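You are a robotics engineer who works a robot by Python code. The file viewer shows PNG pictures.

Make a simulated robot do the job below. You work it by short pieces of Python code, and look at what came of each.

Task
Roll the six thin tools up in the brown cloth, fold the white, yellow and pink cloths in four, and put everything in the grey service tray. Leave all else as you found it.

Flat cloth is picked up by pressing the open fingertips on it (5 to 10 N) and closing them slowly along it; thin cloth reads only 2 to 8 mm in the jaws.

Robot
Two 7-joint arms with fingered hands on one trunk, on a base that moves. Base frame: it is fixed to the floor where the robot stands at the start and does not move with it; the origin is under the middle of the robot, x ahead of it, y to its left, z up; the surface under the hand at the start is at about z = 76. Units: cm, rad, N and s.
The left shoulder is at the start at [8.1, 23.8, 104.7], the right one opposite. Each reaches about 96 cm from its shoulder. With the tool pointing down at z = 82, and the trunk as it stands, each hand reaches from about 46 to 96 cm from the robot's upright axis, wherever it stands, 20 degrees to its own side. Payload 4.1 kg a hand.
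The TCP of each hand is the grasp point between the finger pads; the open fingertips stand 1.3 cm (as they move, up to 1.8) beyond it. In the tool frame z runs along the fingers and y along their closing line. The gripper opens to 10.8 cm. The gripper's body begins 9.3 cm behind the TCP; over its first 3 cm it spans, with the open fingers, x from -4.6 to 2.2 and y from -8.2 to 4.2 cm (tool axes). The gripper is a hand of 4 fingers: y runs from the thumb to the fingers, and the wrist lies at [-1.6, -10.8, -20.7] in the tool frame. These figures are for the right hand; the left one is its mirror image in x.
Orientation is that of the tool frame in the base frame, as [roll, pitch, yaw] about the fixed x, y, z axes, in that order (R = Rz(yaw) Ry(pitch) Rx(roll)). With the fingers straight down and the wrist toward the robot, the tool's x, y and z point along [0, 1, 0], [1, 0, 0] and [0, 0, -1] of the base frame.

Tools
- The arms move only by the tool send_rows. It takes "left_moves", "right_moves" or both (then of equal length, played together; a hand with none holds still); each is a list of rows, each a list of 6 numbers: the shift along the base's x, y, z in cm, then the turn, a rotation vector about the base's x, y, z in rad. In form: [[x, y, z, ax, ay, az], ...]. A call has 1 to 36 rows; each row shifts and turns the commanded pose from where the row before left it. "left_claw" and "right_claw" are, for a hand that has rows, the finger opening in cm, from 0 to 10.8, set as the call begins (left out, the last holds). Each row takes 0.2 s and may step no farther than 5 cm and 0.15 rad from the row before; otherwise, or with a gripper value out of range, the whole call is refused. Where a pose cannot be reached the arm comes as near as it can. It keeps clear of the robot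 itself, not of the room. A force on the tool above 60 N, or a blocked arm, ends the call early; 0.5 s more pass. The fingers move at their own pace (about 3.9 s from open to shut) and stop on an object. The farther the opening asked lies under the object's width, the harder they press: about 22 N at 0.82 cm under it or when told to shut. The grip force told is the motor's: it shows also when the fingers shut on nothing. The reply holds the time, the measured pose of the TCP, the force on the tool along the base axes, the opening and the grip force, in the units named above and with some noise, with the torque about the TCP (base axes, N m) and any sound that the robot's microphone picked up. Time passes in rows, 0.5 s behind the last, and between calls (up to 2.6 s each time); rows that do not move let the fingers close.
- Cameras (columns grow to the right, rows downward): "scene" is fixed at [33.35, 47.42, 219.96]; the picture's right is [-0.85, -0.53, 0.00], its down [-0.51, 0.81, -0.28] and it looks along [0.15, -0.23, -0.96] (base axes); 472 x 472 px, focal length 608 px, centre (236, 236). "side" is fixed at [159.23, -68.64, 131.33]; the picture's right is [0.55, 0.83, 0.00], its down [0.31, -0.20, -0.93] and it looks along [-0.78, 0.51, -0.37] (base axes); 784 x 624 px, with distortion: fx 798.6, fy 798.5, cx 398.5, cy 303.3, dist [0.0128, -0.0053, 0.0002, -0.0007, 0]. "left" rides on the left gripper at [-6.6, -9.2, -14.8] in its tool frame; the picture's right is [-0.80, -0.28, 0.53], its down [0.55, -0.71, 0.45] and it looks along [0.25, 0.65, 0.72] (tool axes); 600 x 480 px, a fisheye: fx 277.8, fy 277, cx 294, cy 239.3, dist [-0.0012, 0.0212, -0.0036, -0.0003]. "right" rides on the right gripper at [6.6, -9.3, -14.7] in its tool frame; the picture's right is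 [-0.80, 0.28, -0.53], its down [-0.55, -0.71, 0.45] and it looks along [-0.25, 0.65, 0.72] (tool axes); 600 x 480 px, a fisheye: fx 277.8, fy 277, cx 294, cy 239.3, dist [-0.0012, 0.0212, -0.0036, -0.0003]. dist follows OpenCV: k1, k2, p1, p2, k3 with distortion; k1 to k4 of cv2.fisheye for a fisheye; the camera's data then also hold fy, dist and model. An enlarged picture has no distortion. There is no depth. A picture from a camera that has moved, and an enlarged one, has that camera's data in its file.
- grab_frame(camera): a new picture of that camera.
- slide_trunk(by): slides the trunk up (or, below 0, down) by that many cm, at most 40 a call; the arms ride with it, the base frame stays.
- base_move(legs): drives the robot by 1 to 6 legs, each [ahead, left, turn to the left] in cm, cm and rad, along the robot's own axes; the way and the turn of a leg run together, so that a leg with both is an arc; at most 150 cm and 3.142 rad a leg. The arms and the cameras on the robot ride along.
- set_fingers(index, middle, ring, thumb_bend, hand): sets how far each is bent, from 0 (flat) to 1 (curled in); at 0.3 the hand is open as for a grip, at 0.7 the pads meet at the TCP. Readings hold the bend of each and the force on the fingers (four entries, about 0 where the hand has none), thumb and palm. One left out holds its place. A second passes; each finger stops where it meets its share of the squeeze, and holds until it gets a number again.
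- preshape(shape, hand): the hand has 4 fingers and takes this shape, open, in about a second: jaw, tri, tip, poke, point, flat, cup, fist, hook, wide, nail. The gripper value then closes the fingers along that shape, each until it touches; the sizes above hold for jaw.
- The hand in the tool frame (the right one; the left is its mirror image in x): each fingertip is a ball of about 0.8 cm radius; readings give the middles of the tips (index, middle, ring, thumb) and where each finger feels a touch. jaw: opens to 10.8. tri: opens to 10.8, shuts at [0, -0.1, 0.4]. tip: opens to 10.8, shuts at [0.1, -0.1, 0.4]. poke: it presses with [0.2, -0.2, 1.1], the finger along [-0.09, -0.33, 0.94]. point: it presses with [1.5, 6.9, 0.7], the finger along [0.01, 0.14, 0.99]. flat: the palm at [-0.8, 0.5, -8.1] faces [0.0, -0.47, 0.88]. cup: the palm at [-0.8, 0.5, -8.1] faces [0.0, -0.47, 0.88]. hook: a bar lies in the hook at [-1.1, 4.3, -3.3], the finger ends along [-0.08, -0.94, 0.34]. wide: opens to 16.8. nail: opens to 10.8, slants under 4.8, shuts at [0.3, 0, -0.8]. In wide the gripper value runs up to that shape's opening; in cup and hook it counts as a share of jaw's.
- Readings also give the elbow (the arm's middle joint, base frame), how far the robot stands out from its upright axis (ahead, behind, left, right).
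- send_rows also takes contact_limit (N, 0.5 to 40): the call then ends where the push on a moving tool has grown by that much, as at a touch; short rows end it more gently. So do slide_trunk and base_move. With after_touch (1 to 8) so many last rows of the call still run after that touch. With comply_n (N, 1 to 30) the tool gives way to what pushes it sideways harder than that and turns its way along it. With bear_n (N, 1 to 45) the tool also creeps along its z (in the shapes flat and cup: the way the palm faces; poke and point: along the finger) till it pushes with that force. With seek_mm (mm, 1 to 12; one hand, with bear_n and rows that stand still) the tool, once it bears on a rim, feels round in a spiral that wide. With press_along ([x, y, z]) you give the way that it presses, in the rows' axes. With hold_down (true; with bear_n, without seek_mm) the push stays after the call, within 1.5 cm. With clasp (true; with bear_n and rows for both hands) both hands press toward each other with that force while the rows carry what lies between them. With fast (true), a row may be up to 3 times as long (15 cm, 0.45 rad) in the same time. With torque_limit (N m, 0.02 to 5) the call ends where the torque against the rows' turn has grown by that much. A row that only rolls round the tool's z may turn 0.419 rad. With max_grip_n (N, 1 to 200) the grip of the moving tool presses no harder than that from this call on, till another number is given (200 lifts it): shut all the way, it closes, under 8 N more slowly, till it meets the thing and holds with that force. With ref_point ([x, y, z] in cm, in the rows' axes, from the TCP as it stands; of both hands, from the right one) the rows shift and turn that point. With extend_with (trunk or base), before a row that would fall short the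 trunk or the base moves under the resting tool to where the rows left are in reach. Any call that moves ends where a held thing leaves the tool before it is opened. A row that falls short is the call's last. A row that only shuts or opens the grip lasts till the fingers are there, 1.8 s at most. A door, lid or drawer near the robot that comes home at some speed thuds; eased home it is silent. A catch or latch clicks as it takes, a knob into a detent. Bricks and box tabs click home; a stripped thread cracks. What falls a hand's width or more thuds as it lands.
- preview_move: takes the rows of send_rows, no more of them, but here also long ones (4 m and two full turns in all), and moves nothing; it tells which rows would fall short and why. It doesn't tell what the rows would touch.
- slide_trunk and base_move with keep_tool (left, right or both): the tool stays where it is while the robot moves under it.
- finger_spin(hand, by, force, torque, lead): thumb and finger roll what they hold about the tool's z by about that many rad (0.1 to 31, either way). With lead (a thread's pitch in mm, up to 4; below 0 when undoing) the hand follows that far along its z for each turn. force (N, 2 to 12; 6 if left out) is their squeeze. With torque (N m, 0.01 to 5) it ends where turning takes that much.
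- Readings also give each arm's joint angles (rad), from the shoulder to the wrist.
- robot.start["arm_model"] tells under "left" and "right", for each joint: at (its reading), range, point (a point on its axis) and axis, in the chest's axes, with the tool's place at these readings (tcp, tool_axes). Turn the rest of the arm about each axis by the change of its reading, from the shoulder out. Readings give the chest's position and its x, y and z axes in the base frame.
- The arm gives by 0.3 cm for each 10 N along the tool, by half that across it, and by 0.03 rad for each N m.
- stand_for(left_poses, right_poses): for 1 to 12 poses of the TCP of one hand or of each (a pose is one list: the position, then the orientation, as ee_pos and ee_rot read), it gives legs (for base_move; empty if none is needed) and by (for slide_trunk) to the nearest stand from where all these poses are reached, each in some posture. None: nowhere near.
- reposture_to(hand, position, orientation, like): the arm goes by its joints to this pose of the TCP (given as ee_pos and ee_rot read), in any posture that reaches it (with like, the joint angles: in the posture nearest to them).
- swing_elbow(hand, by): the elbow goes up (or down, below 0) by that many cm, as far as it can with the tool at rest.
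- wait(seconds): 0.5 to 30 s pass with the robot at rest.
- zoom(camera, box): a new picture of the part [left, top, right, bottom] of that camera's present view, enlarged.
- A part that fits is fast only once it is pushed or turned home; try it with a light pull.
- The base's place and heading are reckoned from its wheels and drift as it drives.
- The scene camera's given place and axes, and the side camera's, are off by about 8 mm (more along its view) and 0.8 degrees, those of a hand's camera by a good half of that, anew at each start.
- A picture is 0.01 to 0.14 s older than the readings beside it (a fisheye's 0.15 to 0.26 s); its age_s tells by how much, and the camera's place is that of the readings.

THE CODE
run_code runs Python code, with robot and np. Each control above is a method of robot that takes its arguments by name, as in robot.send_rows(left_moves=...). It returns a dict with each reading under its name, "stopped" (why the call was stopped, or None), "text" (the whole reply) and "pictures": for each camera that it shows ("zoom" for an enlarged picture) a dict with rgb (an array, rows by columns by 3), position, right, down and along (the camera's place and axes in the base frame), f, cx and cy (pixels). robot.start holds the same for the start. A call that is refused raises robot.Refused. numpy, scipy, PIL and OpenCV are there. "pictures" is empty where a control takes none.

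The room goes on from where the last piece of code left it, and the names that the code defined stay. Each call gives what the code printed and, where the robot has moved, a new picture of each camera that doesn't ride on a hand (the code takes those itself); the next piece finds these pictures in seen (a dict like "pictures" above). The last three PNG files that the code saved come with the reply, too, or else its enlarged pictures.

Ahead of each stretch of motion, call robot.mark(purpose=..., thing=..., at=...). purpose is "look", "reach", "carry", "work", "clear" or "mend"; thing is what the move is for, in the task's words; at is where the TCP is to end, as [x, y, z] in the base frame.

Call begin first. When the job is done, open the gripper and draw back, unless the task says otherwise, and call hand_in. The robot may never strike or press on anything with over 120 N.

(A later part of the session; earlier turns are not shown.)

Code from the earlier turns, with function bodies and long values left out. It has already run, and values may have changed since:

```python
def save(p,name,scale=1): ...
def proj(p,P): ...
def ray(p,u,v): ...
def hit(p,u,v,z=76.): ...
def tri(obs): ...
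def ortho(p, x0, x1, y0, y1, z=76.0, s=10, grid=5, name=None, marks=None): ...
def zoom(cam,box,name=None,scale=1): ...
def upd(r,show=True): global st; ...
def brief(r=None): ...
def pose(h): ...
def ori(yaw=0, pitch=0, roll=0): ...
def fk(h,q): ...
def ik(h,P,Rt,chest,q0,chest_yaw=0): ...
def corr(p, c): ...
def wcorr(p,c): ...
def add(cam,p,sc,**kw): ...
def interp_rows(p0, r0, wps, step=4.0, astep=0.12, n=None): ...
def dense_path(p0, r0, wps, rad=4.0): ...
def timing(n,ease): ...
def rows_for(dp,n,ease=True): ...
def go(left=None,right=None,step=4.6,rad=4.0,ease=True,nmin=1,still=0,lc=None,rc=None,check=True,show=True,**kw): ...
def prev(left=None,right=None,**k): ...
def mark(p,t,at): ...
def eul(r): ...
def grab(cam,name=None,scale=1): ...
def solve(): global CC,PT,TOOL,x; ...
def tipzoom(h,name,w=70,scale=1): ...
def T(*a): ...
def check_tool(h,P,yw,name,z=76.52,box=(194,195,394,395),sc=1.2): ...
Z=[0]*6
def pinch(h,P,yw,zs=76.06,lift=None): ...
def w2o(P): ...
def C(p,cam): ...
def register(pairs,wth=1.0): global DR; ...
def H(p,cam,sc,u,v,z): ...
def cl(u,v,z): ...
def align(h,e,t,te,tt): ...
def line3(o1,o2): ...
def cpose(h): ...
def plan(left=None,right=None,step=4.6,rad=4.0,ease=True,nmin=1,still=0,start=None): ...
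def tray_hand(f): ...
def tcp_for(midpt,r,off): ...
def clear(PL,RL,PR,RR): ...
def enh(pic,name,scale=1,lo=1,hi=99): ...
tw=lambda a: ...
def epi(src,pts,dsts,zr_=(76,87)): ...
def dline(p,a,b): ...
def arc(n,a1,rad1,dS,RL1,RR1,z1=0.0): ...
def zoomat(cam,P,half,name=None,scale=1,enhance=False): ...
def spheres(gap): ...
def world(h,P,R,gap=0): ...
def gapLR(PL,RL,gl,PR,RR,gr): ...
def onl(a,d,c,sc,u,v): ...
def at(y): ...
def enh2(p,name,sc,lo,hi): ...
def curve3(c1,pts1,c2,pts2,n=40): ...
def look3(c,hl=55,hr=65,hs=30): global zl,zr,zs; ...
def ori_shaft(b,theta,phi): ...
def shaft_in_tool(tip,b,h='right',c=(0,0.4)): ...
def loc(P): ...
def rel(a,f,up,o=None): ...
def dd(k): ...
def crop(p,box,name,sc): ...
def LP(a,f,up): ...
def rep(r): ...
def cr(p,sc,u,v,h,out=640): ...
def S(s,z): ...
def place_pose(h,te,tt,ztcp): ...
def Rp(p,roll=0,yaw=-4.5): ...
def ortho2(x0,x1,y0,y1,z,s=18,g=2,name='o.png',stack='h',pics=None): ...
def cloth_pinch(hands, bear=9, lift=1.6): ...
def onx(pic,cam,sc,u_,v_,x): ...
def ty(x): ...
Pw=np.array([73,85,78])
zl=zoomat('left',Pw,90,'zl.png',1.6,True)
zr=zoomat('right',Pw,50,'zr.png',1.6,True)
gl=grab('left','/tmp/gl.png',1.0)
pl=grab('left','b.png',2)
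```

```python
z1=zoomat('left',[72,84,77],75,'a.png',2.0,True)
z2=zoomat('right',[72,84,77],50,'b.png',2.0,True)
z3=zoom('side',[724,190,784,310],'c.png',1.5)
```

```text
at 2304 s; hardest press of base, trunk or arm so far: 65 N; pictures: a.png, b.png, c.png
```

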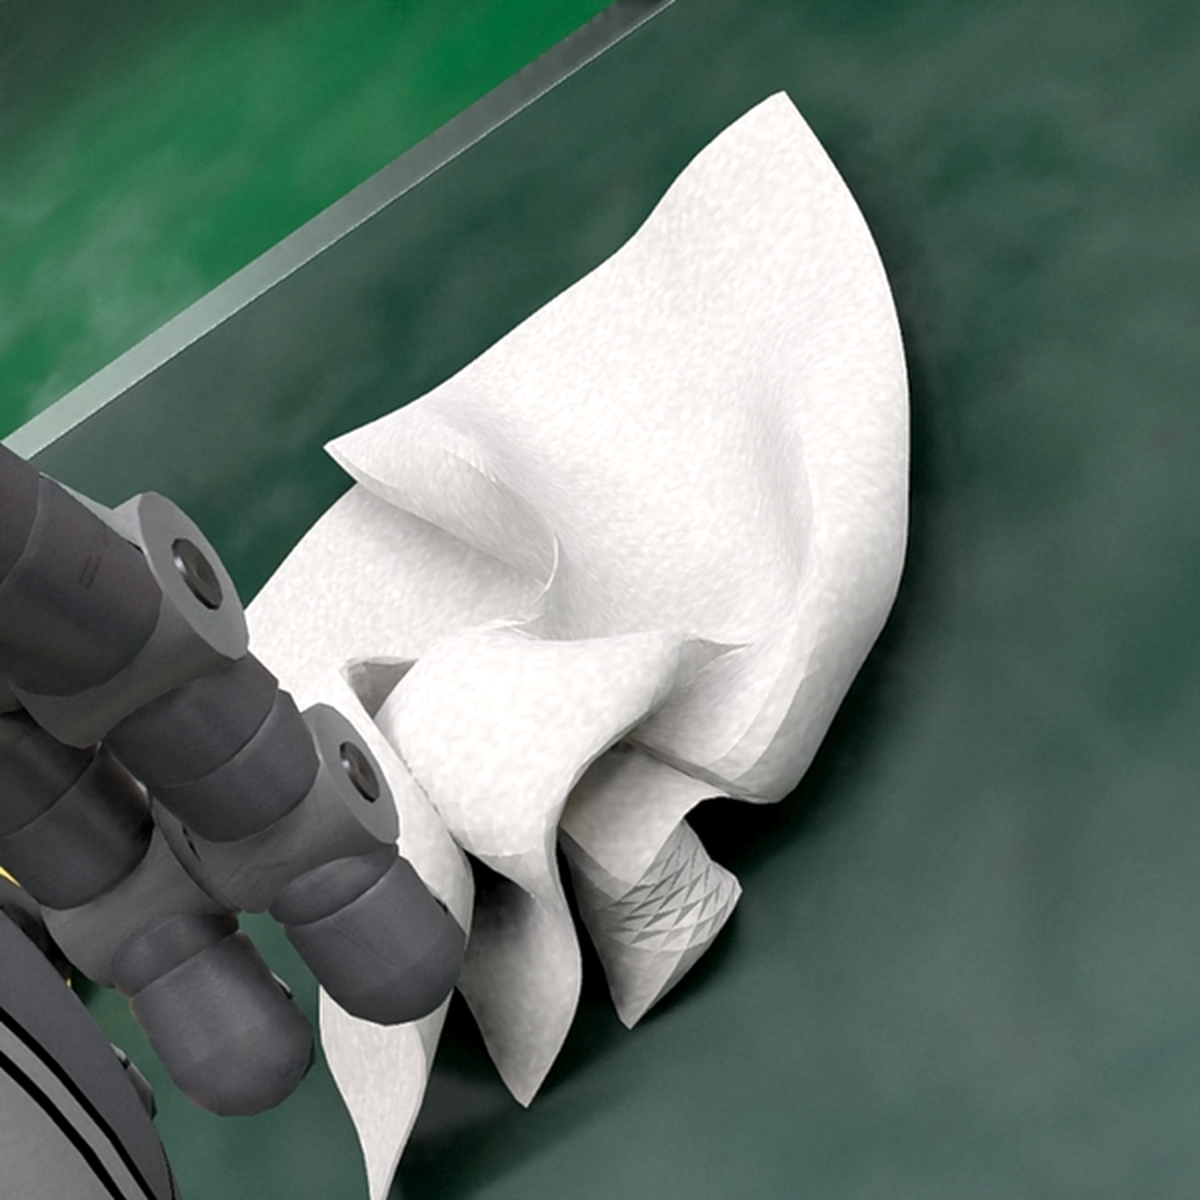

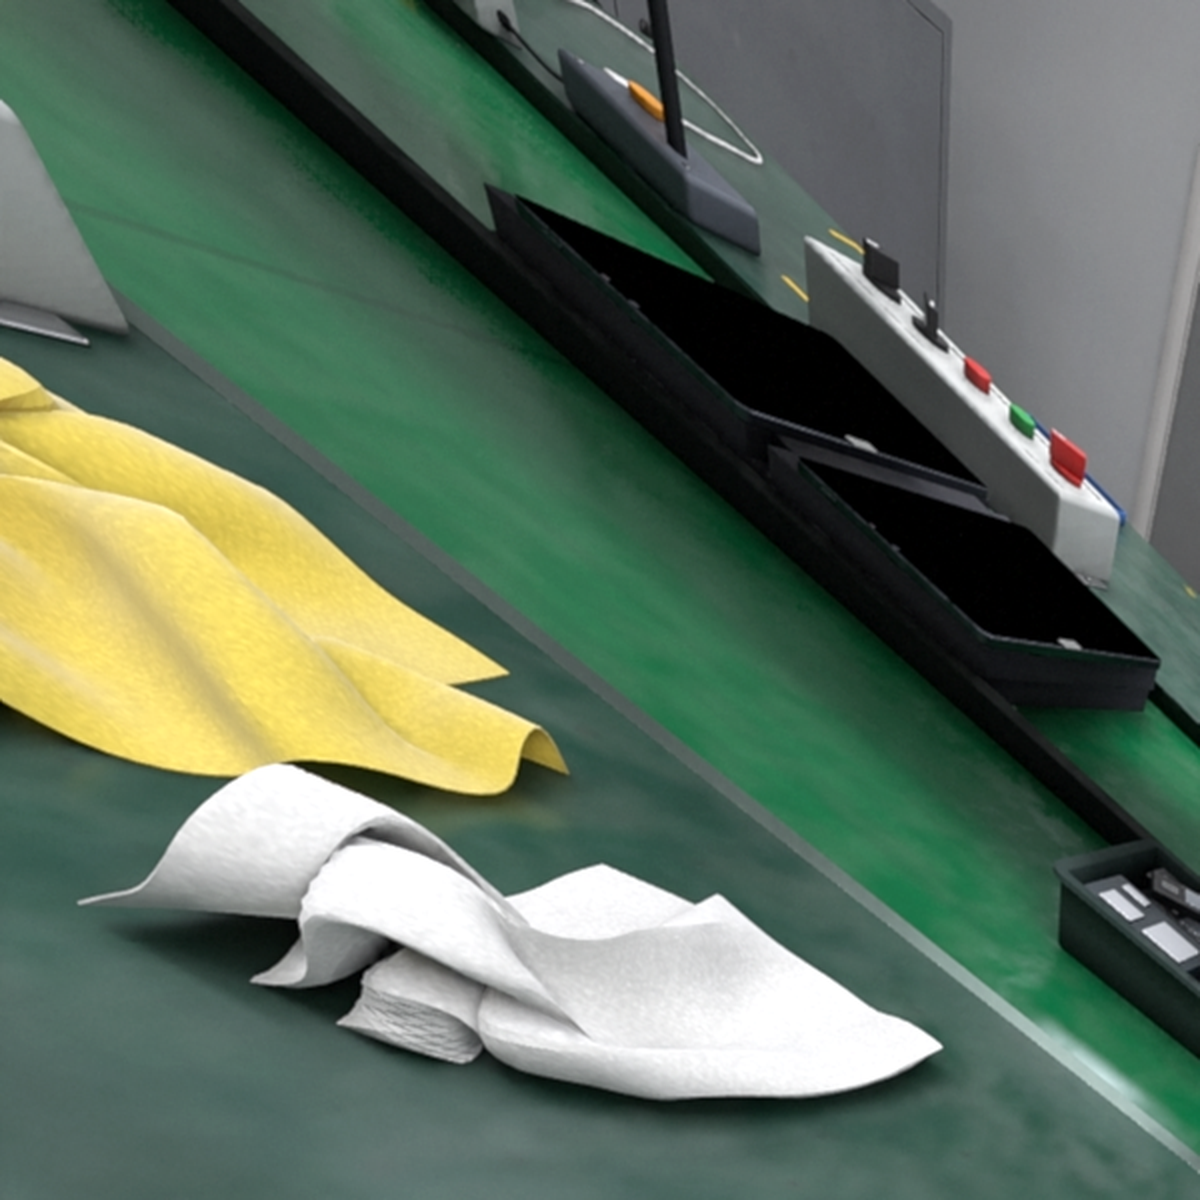

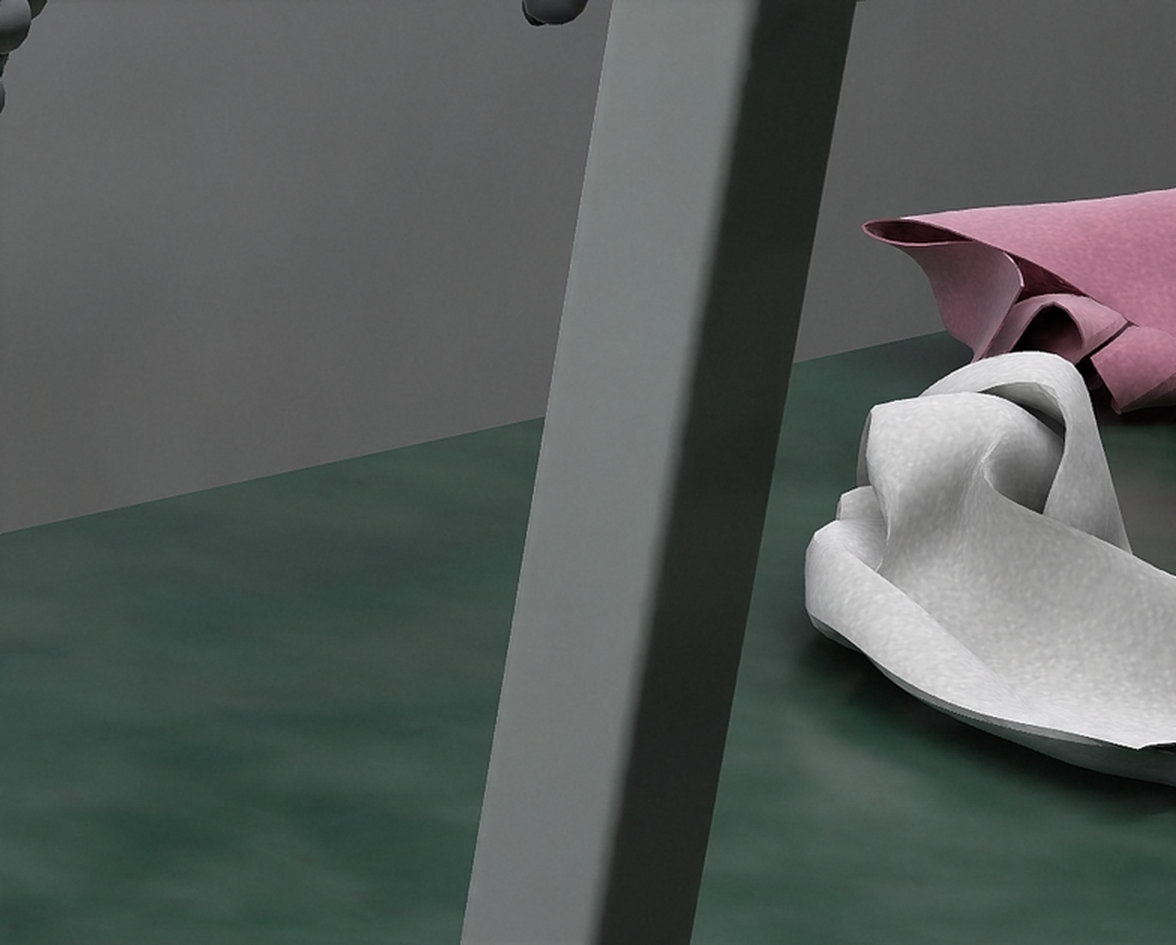

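```python
def curve3(camA,pA,sA,ptsA,camB,pB,sB,polyB,n=40):
    out=[]
    poly=np.array(polyB,float); dense=np.concatenate([np.linspace(poly[i],poly[i+1],n) for i in range(len(poly)-1)])
    for (u,v) in ptsA:
        best=None
        for (a,b) in dense:
            P,res=T((camA,pA,sA,u,v),(camB,pB,sB,a,b))
            res=float(np.max(np.abs(res)))
            if best is None or res<best[1]: best=(np.round(P,1),res,(int(a),int(b)))
        out.append(best); print((u,v),best)
    return out
import io,contextlib
print(T(('left',z1,2,378,1205),('right',z2,2,80,903)))
c=curve3('left',z1,2,[(400,1150),(425,1080),(455,990),(470,900),(440,815),(400,760),(345,670)],'right',z2,2,[(80,903),(298,918),(300,905),(315,875),(340,840),(375,823),(430,838),(470,870),(530,925)],15)
c=curve3('left',z1,2,[(360,1150),(330,1060),(320,990)],'right',z2,2,[(80,903),(135,885),(180,825),(230,780),(270,765),(380,800)],15)
for p in (-30,-45,-60):
    for x in (56,64):
        print(p,x,prev(left=[([x,91,79],ori(0,p,0))]))
```

```text
(array([62.95, 91.06, 77.93]), array([0.11, 0.11]))
(400, 1150) (array([63.7, 90.4, 78. ]), 0.01, (142, 907))
(425, 1080) (array([64.1, 89.3, 78.7]), 0.01, (189, 910))
(455, 990) (array([64.8, 88. , 79.4]), 0.03, (251, 914))
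(470, 900) (array([65.5, 87. , 80.3]), 0.0, (299, 905))
(440, 815) (array([66.1, 86.5, 81.7]), 0.02, (316, 872))
(400, 760) (array([66.9, 86.5, 82.3]), 0.0, (336, 845))
(345, 670) (array([69.6, 86.9, 81.9]), 0.02, (430, 838))
(360, 1150) (array([64. , 91. , 78.2]), 0.01, (127, 887))
(330, 1060) (array([64.8, 90.4, 79.5]), 0.03, (157, 855))
(320, 990) (array([65.3, 89.7, 80.7]), 0.01, (176, 829))
every row is in reach
left fingertips at the last pose, as now bent (base frame): [[58.5, 90.1, 80.0], [58.5, 92.0, 80.0], [58.5, 93.7, 80.3], [53.7, 91.2, 77.3]]
-30 56 None
every row is in reach
left fingertips at the last pose, as now bent (base frame): [[66.5, 90.1, 80.0], [66.5, 92.0, 80.0], [66.5, 93.7, 80.3], [61.7, 91.2, 77.3]]
-30 64 None
every row is in reach
left fingertips at the last pose, as now bent (base frame): [[58.2, 90.1, 80.7], [58.2, 92.0, 80.7], [58.0, 93.7, 80.9], [54.2, 91.2, 76.8]]
-45 56 None
every row is in reach
left fingertips at the last pose, as now bent (base frame): [[66.2, 90.1, 80.7], [66.2, 92.0, 80.7], [66.0, 93.7, 80.9], [62.2, 91.2, 76.8]]
-45 64 None
every row is in reach
left fingertips at the last pose, as now bent (base frame): [[57.7, 90.1, 81.2], [57.7, 92.0, 81.2], [57.5, 93.7, 81.4], [54.9, 91.2, 76.4]]
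-60 56 None
every row is in reach
left fingertips at the last pose, as now bent (base frame): [[65.7, 90.1, 81.2], [65.7, 92.0, 81.2], [65.5, 93.7, 81.4], [62.9, 91.2, 76.4]]
-60 64 None
at 2304 s; hardest press of base, trunk or arm so far: 65 N; pictures: scene, side
```

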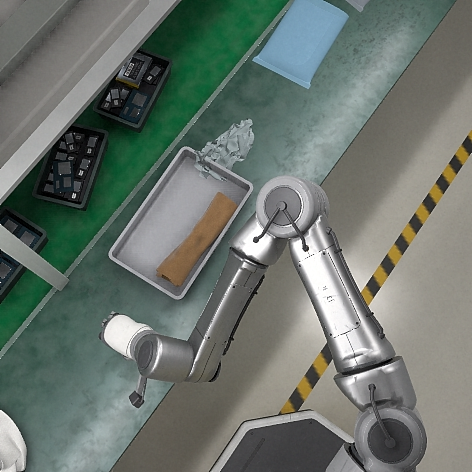

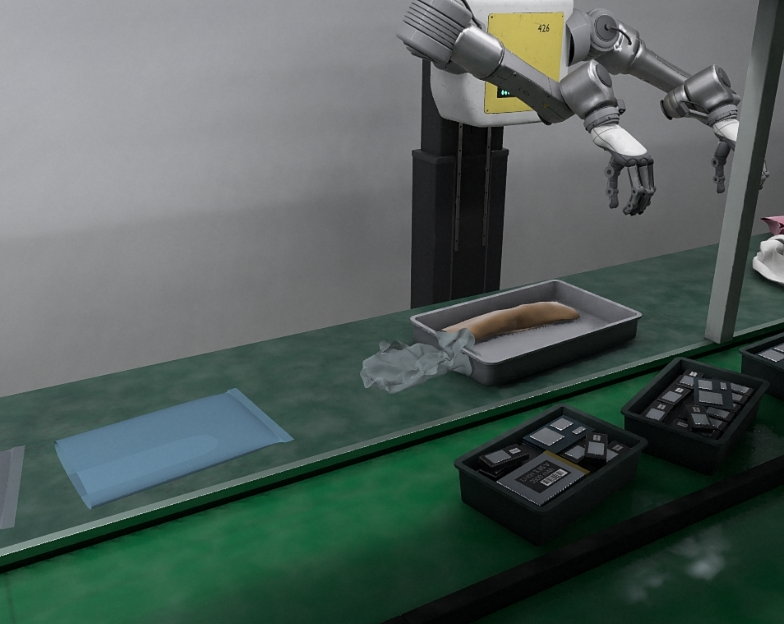

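```python
def thumb_t(h,g):
    s=1 if h=='left' else -1
    return np.array([s*(-0.1+0.8*g/10.8),-0.95-5.25*g/10.8,0.3])
def tcp_for_thumb(h,P,R,g): return np.array(P,float)-R.apply(thumb_t(h,g))
Rg=ori(0,-40,0)
P1=tcp_for_thumb('left',[60.3,90.3,77.25],Rg,7); print(P1)
mark('reach','white cloth',[65,90,80.5])
r=go(left=[(P1+[-2,-0.5,3.5],Rg),(P1,Rg)],lc=7,still=1)
print(r['left_fingertips'])
z1=zoomat('left',[64,90,78.5],85,'a.png',1.6,True)
z2=zoomat('right',[64,90,79],32,'b.png',1.6,True)
```

```text
[63.44158495 89.88148148 80.27772496]
t=2306.5 stopped=None
 L p=[63.38, 89.87, 80.25] r=[2.445, 0.004, 1.576] F=[3.5, 2.8, 0.5] gap=6.85 g=0.1 elb=[13.0, 108.7, 90.4]
 R p=[59.98, 48.07, 92.95] r=[3.14, -0.002, 1.573] F=[1.2, -2.8, -1.3] gap=3.54 g=0.1 elb=[43.0, 14.6, 125.1]
[[-0.87, 4.24, 0.33], [0.99, 4.26, 0.39], [2.83, 4.29, 0.14], [0.48, -4.31, 0.23]]
at 2307 s; hardest press of base, trunk or arm so far: 65 N; pictures: scene, side, a.png, b.png
```

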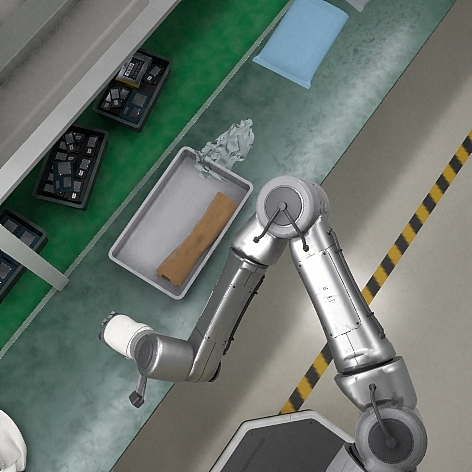

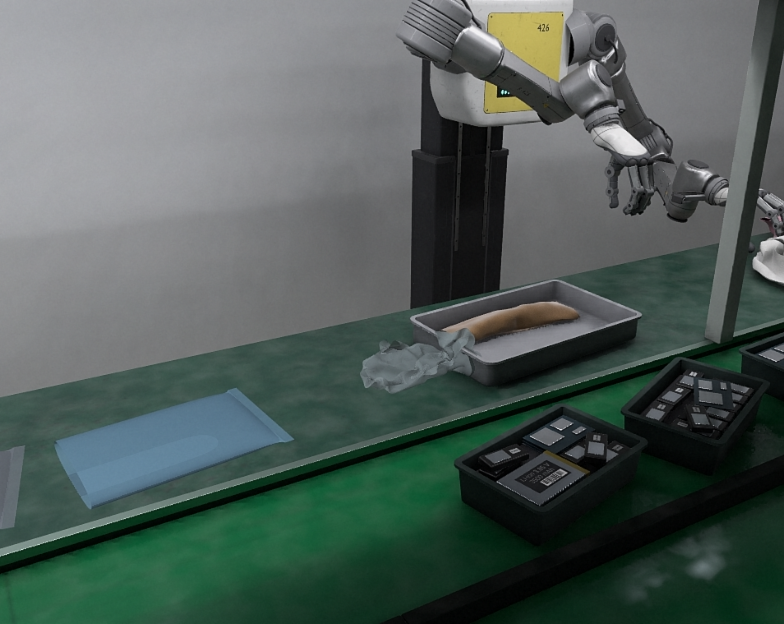

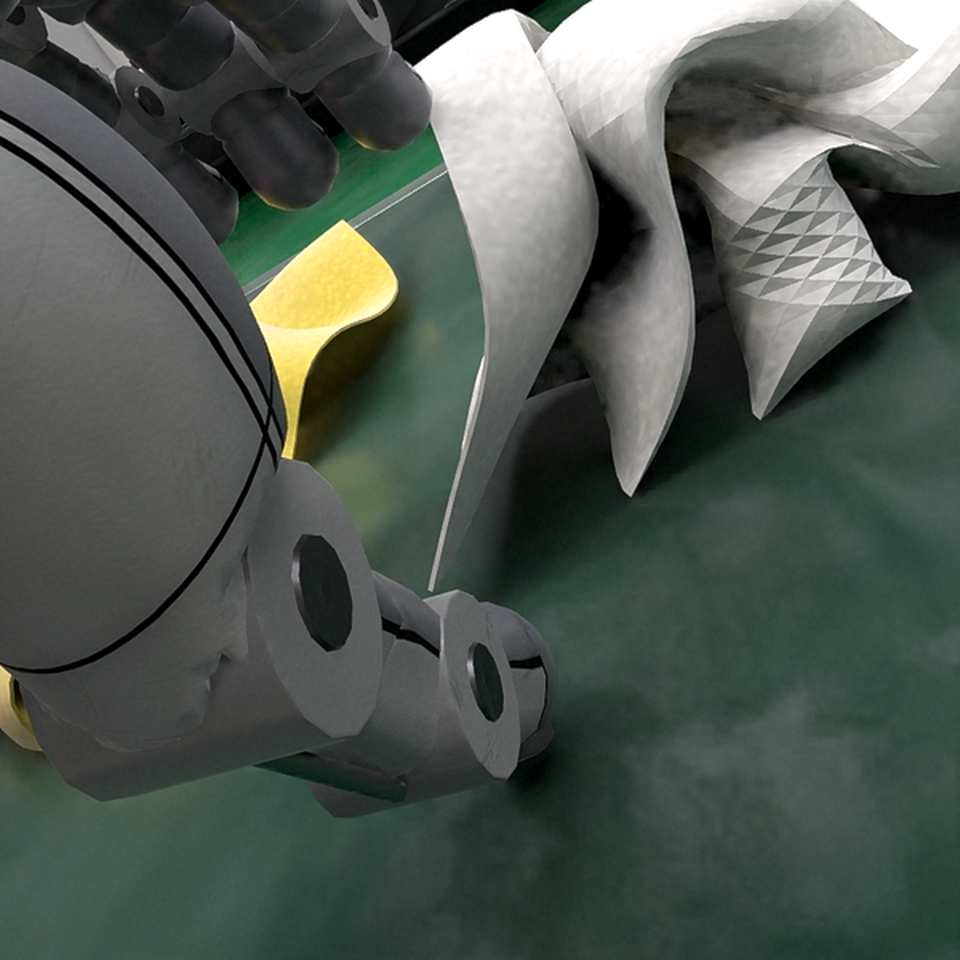

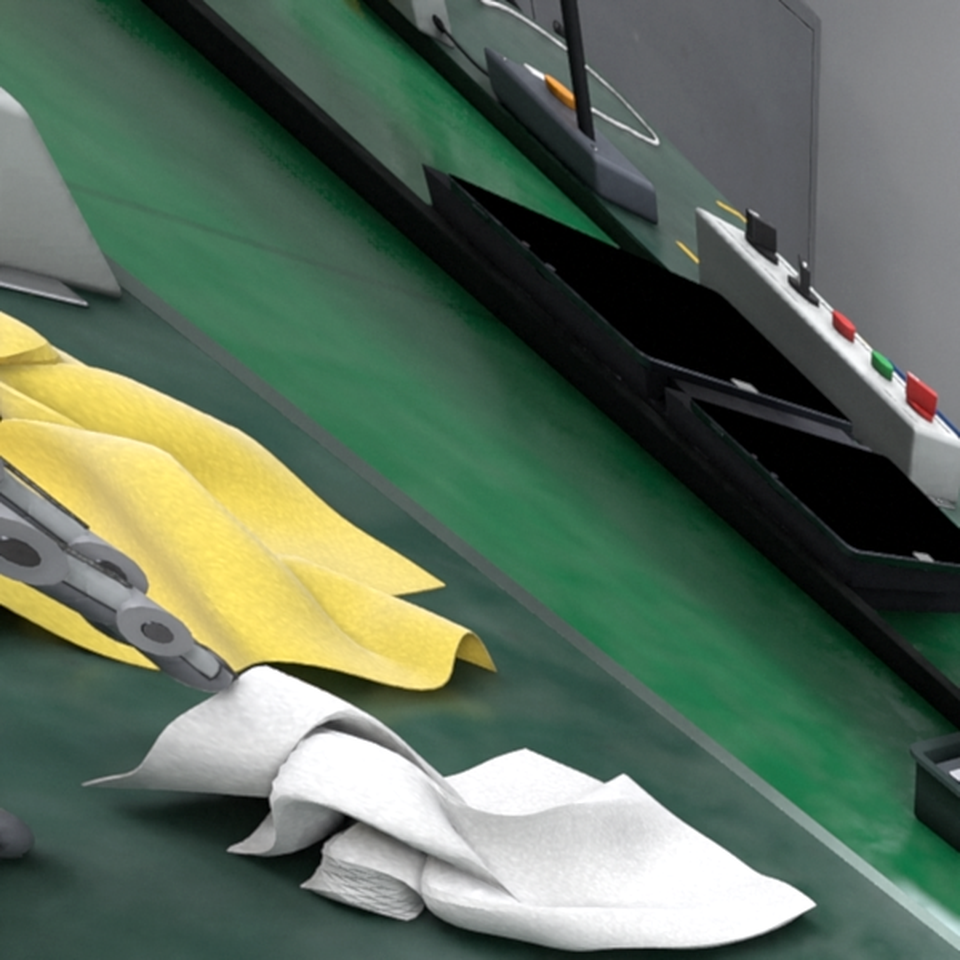

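```python
print(T(('left',z1,1.6,430,590),('right',z2,1.6,83,783)))
print('upper edge')
c=curve3('left',z1,1.6,[(445,520),(465,430),(485,350),(478,270),(460,200),(440,130),(420,70),(470,25),(515,12)],'right',z2,1.6,[(83,783),(130,772),(150,750),(175,718),(225,682),(262,665),(300,680),(350,705)],12)
print('lower edge')
c=curve3('left',z1,1.6,[(470,520),(500,450),(530,395),(570,310),(598,220),(575,130),(540,60)],'right',z2,1.6,[(83,783),(272,796),(275,775),(295,740),(335,712),(380,730),(420,770)],12)
print('C3',T(('left',z1,1.6,630,497),('right',z2,1.6,228,852)))
print('C4',T(('left',z1,1.6,760,418),('right',z2,1.6,302,887)))
```

```text
(array([63.29, 91.76, 76.97]), array([0.13, 0.13]))
upper edge
(445, 520) (array([62.9, 90.7, 77.9]), 0.06, (83, 783))
(465, 430) (array([62.6, 89.5, 79. ]), 0.0, (87, 782))
(485, 350) (array([62.7, 88.6, 79.8]), 0.0, (104, 778))
(478, 270) (array([63.7, 88.4, 80.5]), 0.01, (140, 760))
(460, 200) (array([64.4, 88.2, 81.2]), 0.02, (159, 738))
(440, 130) (array([65.3, 88.1, 82. ]), 0.0, (184, 711))
(420, 70) (array([66.6, 88.1, 82.8]), 0.0, (220, 685))
(470, 25) (array([64.9, 86.7, 83.2]), 0.01, (188, 708))
(515, 12) (array([63.6, 85.9, 83.2]), 0.0, (163, 732))
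lower edge
(470, 520) (array([66.5, 91.9, 75.9]), 0.0, (220, 792))
(500, 450) (array([66.4, 90.7, 76.8]), 0.01, (237, 793))
(530, 395) (array([66.9, 89.9, 77.1]), 0.03, (272, 796))
(570, 310) (array([66.2, 88.4, 78.4]), 0.1, (272, 796))
(598, 220) (array([65.6, 87. , 79.6]), 0.07, (272, 796))
(575, 130) (array([61.5, 85.8, 82. ]), 0.0, (100, 784))
(540, 60) (array([66.6, 86.5, 81.8]), 0.02, (291, 746))
C3 (array([64.13, 88.71, 76.26]), array([0.07, 0.07]))
C4 (array([64.44, 86.53, 76.22]), array([0.06, 0.06]))
at 2307 s; hardest press of base, trunk or arm so far: 65 N; pictures: none, as the robot has not moved
```

```python
from PIL import Image, ImageDraw
im=Image.fromarray(pl['rgb']).crop((270,205,370,305)).resize((1000,1000),Image.BICUBIC); im.save('a.png')
def old(u,v): return ('left',pl,1,270+u/10-0.5,205+v/10-0.5)
pl2=grab('left','b.png',2)
```

```text
at 2307 s; hardest press of base, trunk or arm so far: 65 N; pictures: a.png, b.png
```

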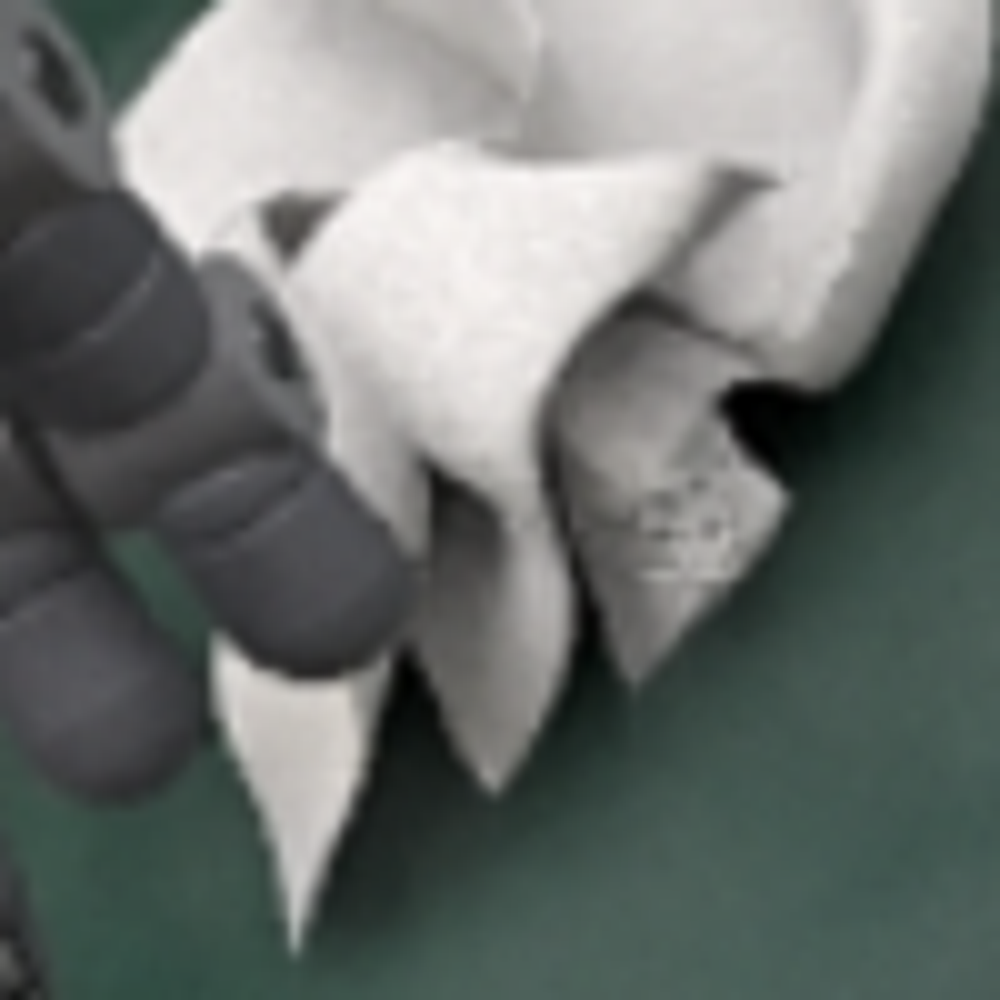

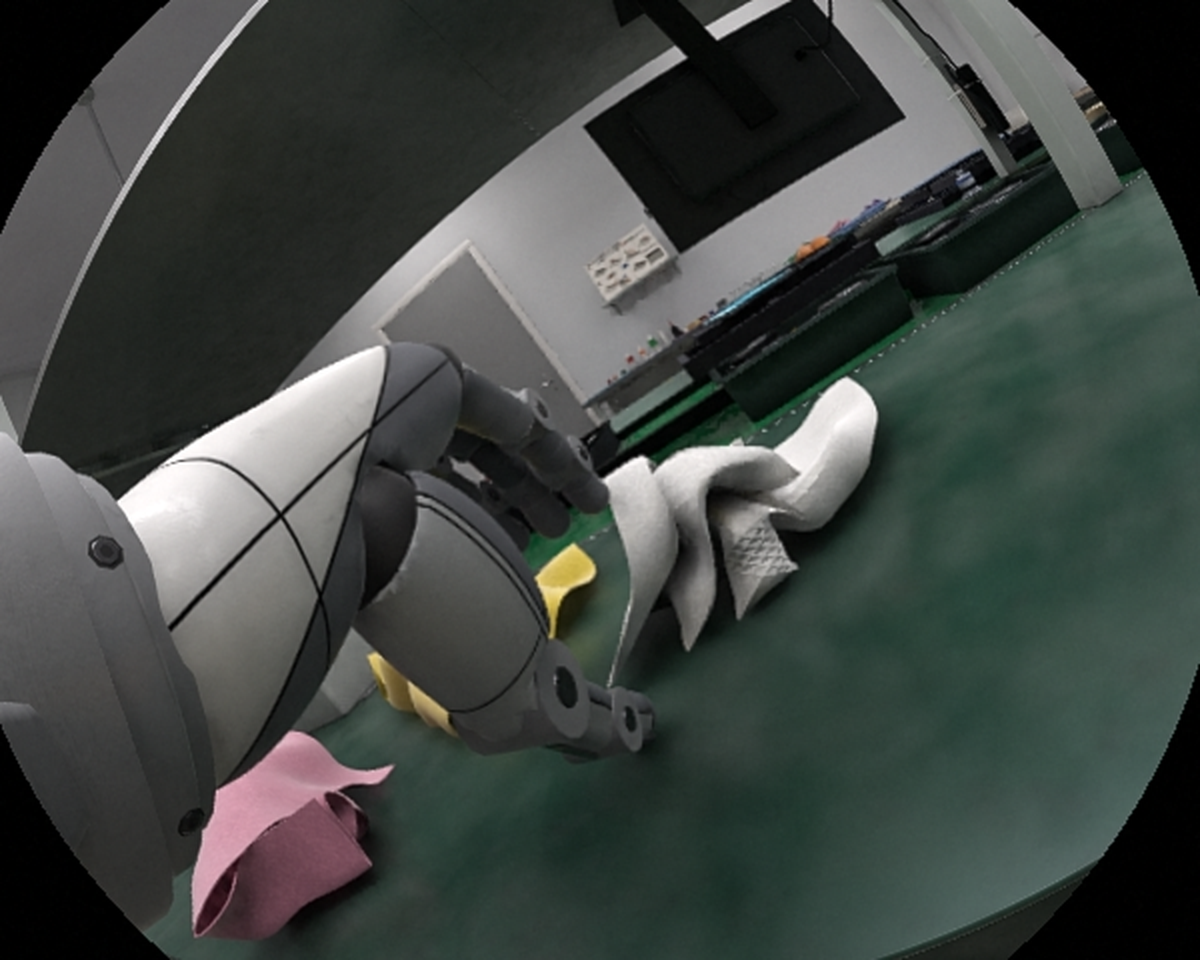

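```python
print('C2',T(('left',z1,1.6,430,590),old(296,962)))
print('C3',T(('left',z1,1.6,630,497),old(495,800)))
print('C4',T(('left',z1,1.6,760,418),old(635,692)))
print('C4b',T(('left',z1,1.6,912,288),old(793,497)))
def cv(ptsA,poly):
    poly=np.array(poly,float); dense=np.concatenate([np.linspace(poly[i],poly[i+1],30) for i in range(len(poly)-1)])
    for u,v in ptsA:
        L=[(float(np.max(np.abs(T(('left',z1,1.6,u,v),old(a,b))[1]))),a,b) for a,b in dense]
        e,a,b=min(L); print((u,v),T(('left',z1,1.6,u,v),old(a,b)),int(a),int(b))
print('left edges')
cv([(445,520),(465,430),(485,350),(478,270),(460,200),(440,130),(420,70)],[(296,962),(262,820),(215,700),(212,640),(200,450),(150,250),(115,140)])
print('right edges')
cv([(470,520),(500,450),(530,395),(570,310),(598,220),(575,130),(540,60)],[(296,962),(345,820),(390,670),(425,560),(420,460),(330,330),(250,210)])
```

```text
C2 (array([63.43, 91.8 , 76.78]), array([0.04, 0.04]))
C3 (array([64.42, 88.81, 76.04]), array([0.04, 0.04]))
C4 (array([64.73, 86.59, 76.01]), array([0.04, 0.04]))
C4b (array([65.95, 83.75, 76.01]), array([0.03, 0.03]))
left edges
(445, 520) (array([65.17, 91.7 , 76.75]), array([0., 0.])) 267 844
(465, 430) (array([68.12, 91.7 , 76.59]), array([0., 0.])) 213 671
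(485, 350) (array([69.54, 90.98, 77.14]), array([0., 0.])) 206 548
(478, 270) (array([69.44, 90.12, 78.58]), array([0.01, 0.01])) 201 476
(460, 200) (array([68.63, 89.39, 80.1 ]), array([0., 0.])) 198 443
(440, 130) (array([68.09, 88.8 , 81.46]), array([0., 0.])) 187 401
(420, 70) (array([67.48, 88.32, 82.6 ]), array([0.01, 0.01])) 181 374
right edges
(470, 520) (array([64.2 , 90.92, 77.04]), array([0.01, 0.01])) 328 868
(500, 450) (array([64.62, 90.04, 77.58]), array([0., 0.])) 352 794
(530, 395) (array([65.2 , 89.34, 77.85]), array([0., 0.])) 374 721
(570, 310) (array([65.92, 88.23, 78.41]), array([0., 0.])) 408 613
(598, 220) (array([66.93, 87.25, 79.08]), array([0., 0.])) 421 487
(575, 130) (array([66.45, 86.68, 80.67]), array([0.04, 0.04])) 404 437
(540, 60) (array([65.19, 86.26, 82.15]), array([0.01, 0.01])) 407 442
at 2307 s; hardest press of base, trunk or arm so far: 65 N; pictures: none, as the robot has not moved
```

```python
Pa=tcp_for_thumb('left',[61.5,90.4,77.9],Rg,10); Pb=tcp_for_thumb('left',[63.2,90.4,77.1],Rg,10); Pc=tcp_for_thumb('left',[66.0,90.5,77.1],Rg,10)
p0=cpose('left')[0]
pts=[p0+(Pa-p0)*k for k in (0.35,0.7,1.0)]+[Pa+(Pb-Pa)*k for k in (0.33,0.66,1)]+[Pb+(Pc-Pb)*k for k in (0.3,0.6,0.85,1)]
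rows=[]; q=p0
for p in pts: rows.append(list(p-q)+[0,0,0]); q=p
r=upd(robot.send_rows(left_moves=rows,left_claw=10),True)
print(r['left_fingertips'], pose('left')[0]+pose('left')[1].apply(r['left_fingertips'][3]))
z1=zoomat('left',[66,90,79],85,'a.png',1.4,True)
z2=zoom('right',[0,0,600,480],None); p=grab('right'); print(proj(C(p,'right'),np.array([66,90,79.])))
z2=zoomat('right',[66,90,79],50,'b.png',1.4,True)
```

```text
t=2309.0 stopped=None
 L p=[70.27, 89.83, 81.1] r=[2.445, 0.004, 1.576] F=[3.1, 2.7, 1.4] gap=9.99 g=0.1 elb=[19.5, 108.1, 90.8]
 R p=[60.0, 48.06, 92.95] r=[3.14, -0.002, 1.573] F=[1.2, -2.6, -1.3] gap=3.54 g=0.0 elb=[43.0, 14.6, 125.01]
[[-0.88, 5.75, 0.32], [0.99, 5.7, 0.41], [2.85, 5.78, 0.07], [0.67, -5.76, 0.32]] [66.05385815 90.46229947 77.1562397 ]
[ 10.08331661 111.89377187]
at 2309 s; hardest press of base, trunk or arm so far: 65 N; pictures: scene, side, a.png, b.png
```

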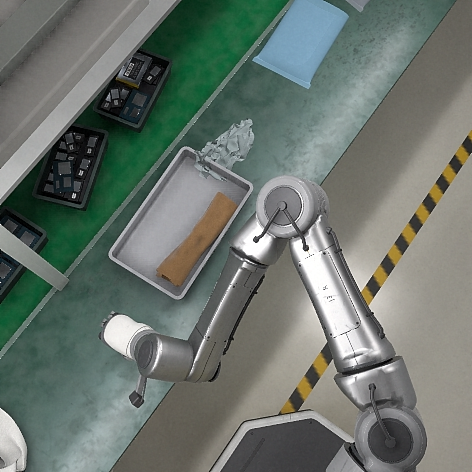

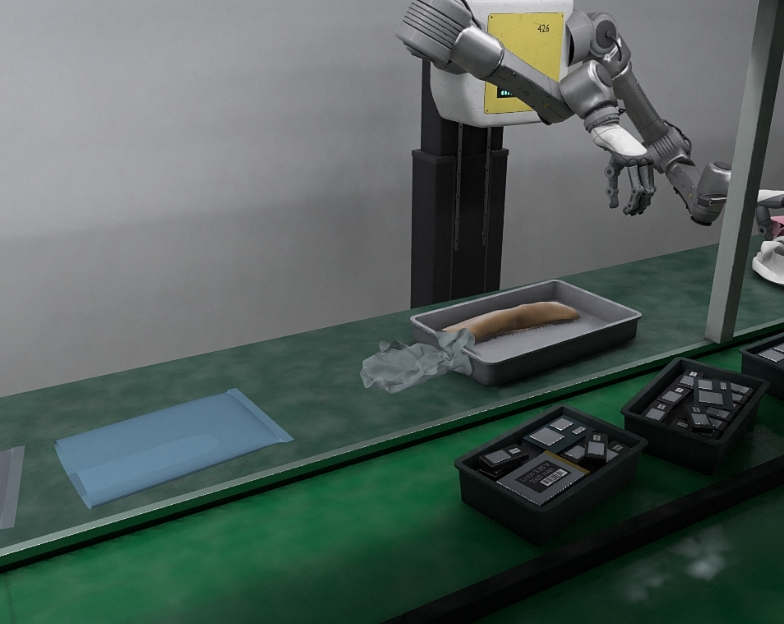

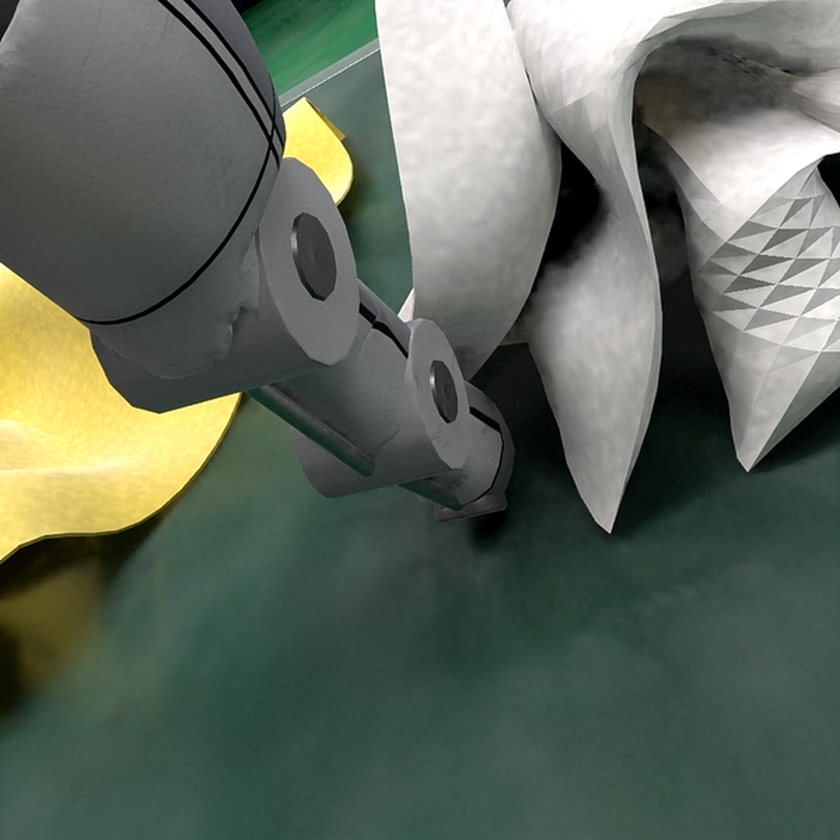

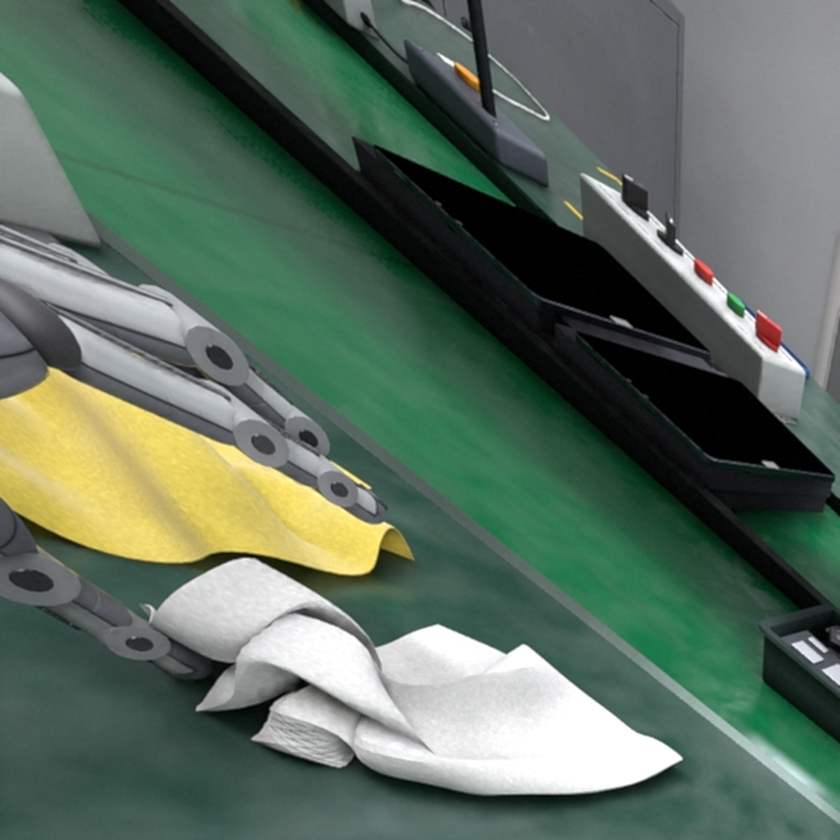

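```python
def rows_to(h,pts,R=None):
    q=cpose(h)[0]; out=[]
    for p in pts: out.append(list(np.array(p)-q)+[0,0,0]); q=np.array(p)
    return out
th0=np.array([66.0,90.5,77.1]); th1=np.array([66.0,90.2,80.8])
pts=[]
n=11
for i in range(1,n+1):
    g=max(4.0,10-2.77*0.2*(i-0.0)); k=min(1,i/6)
    pts.append(tcp_for_thumb('left',th0+(th1-th0)*k,Rg,g))
r=upd(robot.send_rows(left_moves=rows_to('left',pts),left_claw=4),True)
print(r['left_fingertips'], pose('left')[0]+pose('left')[1].apply(r['left_fingertips'][3]))
z1=zoomat('left',[67,90,81],85,'a.png',1.4,True)
z2=zoomat('right',[66,90,79],50,'b.png',1.4,True)
```

```text
t=2311.4 stopped=None
 L p=[68.01, 90.03, 82.84] r=[2.445, 0.004, 1.576] F=[3.0, 2.0, 0.8] gap=4.02 g=0.0 elb=[17.9, 109.4, 91.5]
 R p=[59.99, 48.07, 92.95] r=[3.14, -0.002, 1.573] F=[1.2, -2.5, -1.3] gap=3.54 g=0.1 elb=[43.0, 14.6, 125.01]
[[-0.84, 2.71, 0.42], [0.99, 2.79, 0.42], [2.72, 2.74, -0.02], [0.2, -2.74, 0.36]] [66.13833586 90.21212485 80.8050789 ]
at 2311 s; hardest press of base, trunk or arm so far: 65 N; pictures: scene, side, a.png, b.png
```

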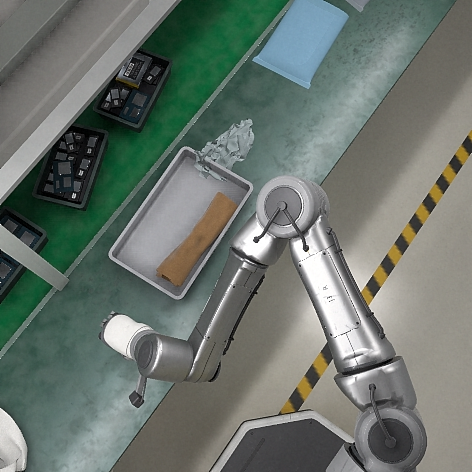

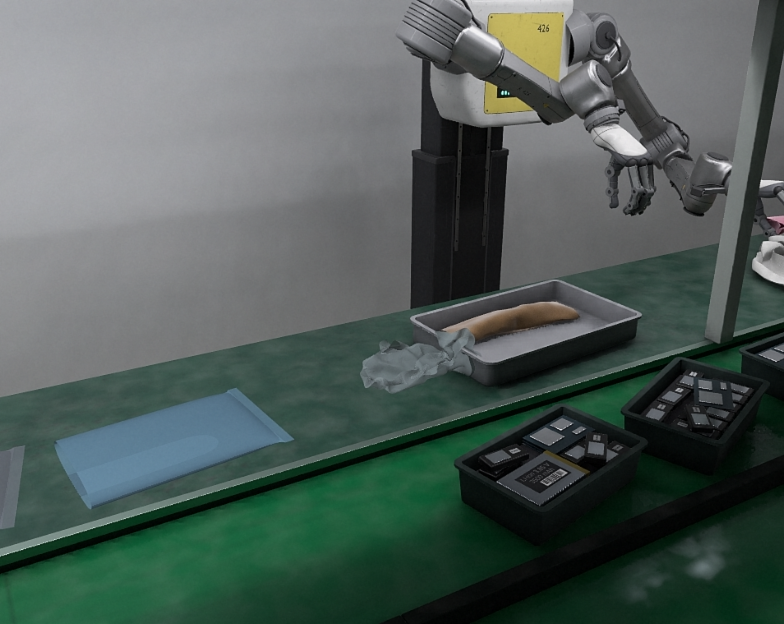

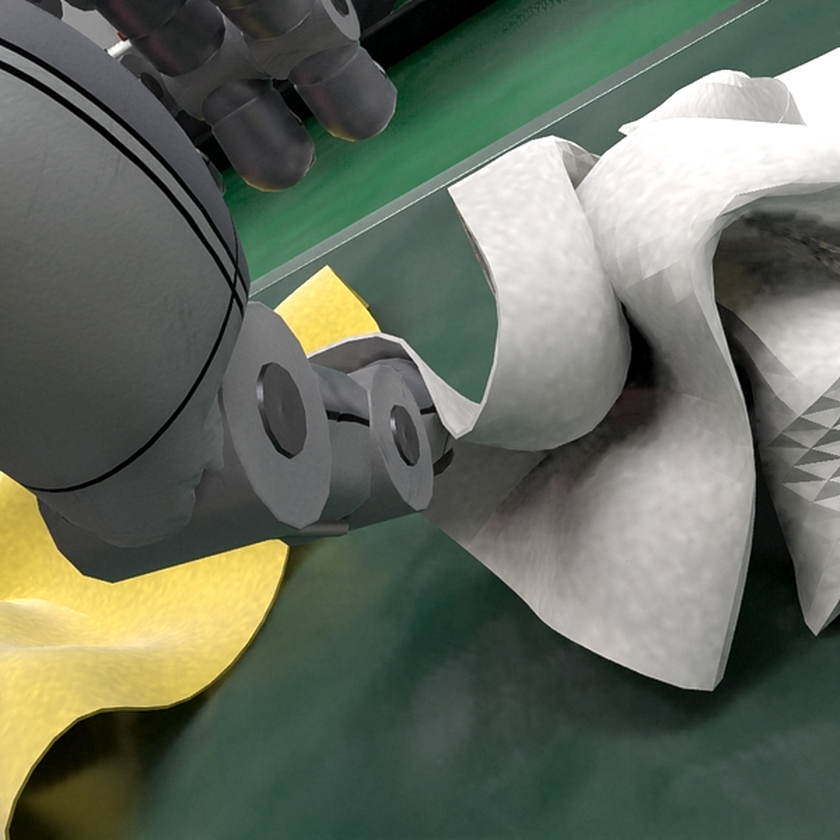

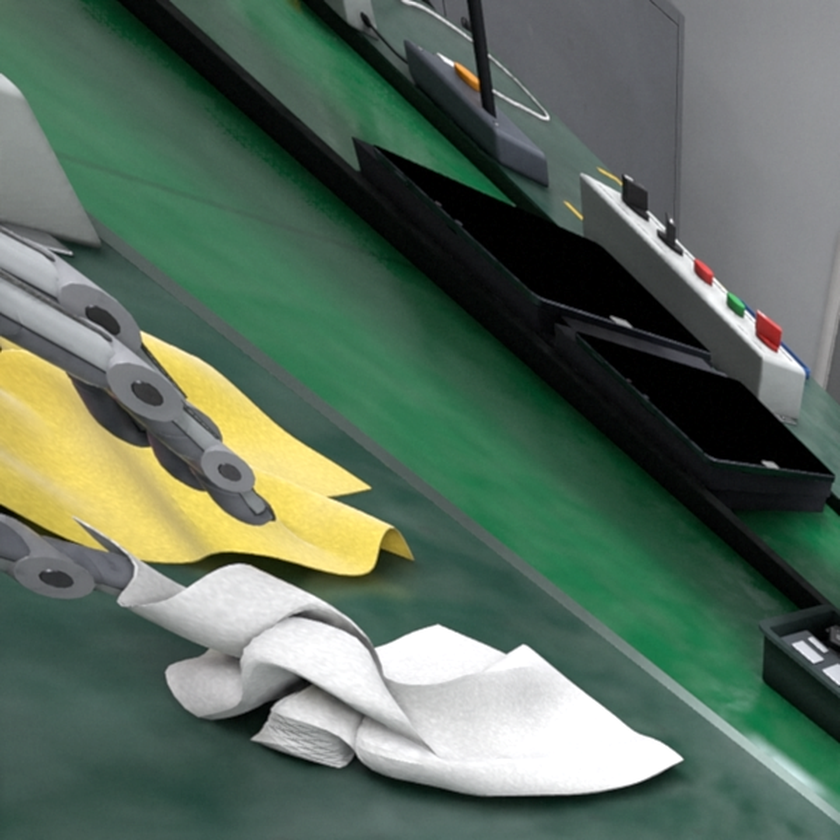

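```python
pts=[tcp_for_thumb('left',th1+[0.3*min(1,i/4),0,0],Rg,max(0,4-0.554*i)) for i in range(1,9)]
r=upd(robot.send_rows(left_moves=rows_to('left',pts)+[Z],left_claw=0),True)
print(r['left_fingertips'])
mark('carry','white cloth',[66,72,108])
r=go(left=[([67,88.5,88],ori(0,-33,0)),([67,86,95],ori(0,-25,0))],step=2.5)
z1=grab('left','a.png',1.6)
z2=grab('right','b.png',1.6)
```

```text
t=2313.7 stopped=None
 L p=[66.85, 90.31, 81.66] r=[2.445, 0.004, 1.576] F=[2.3, 1.0, 2.3] gap=0.0 g=22.4 elb=[16.5, 109.3, 91.2]
 R p=[60.0, 48.07, 92.94] r=[3.14, -0.002, 1.573] F=[1.2, -2.3, -1.2] gap=3.54 g=0.2 elb=[43.0, 14.6, 125.01]
[[-0.89, 0.01, 0.4], [0.88, 0.29, 0.58], [2.69, 0.02, 0.03], [0.04, -1.17, 0.38]]
t=2315.6 stopped=None
 L p=[66.99, 85.93, 95.05] r=[2.705, -0.006, 1.569] F=[2.3, 0.5, -0.7] gap=0.0 g=21.5 elb=[28.1, 113.5, 101.2]
 R p=[59.99, 48.07, 92.94] r=[3.14, -0.002, 1.573] F=[1.2, -2.4, -1.5] gap=3.54 g=0.1 elb=[43.0, 14.6, 125.1]
at 2316 s; hardest press of base, trunk or arm so far: 65 N; pictures: scene, side, a.png, b.png
```

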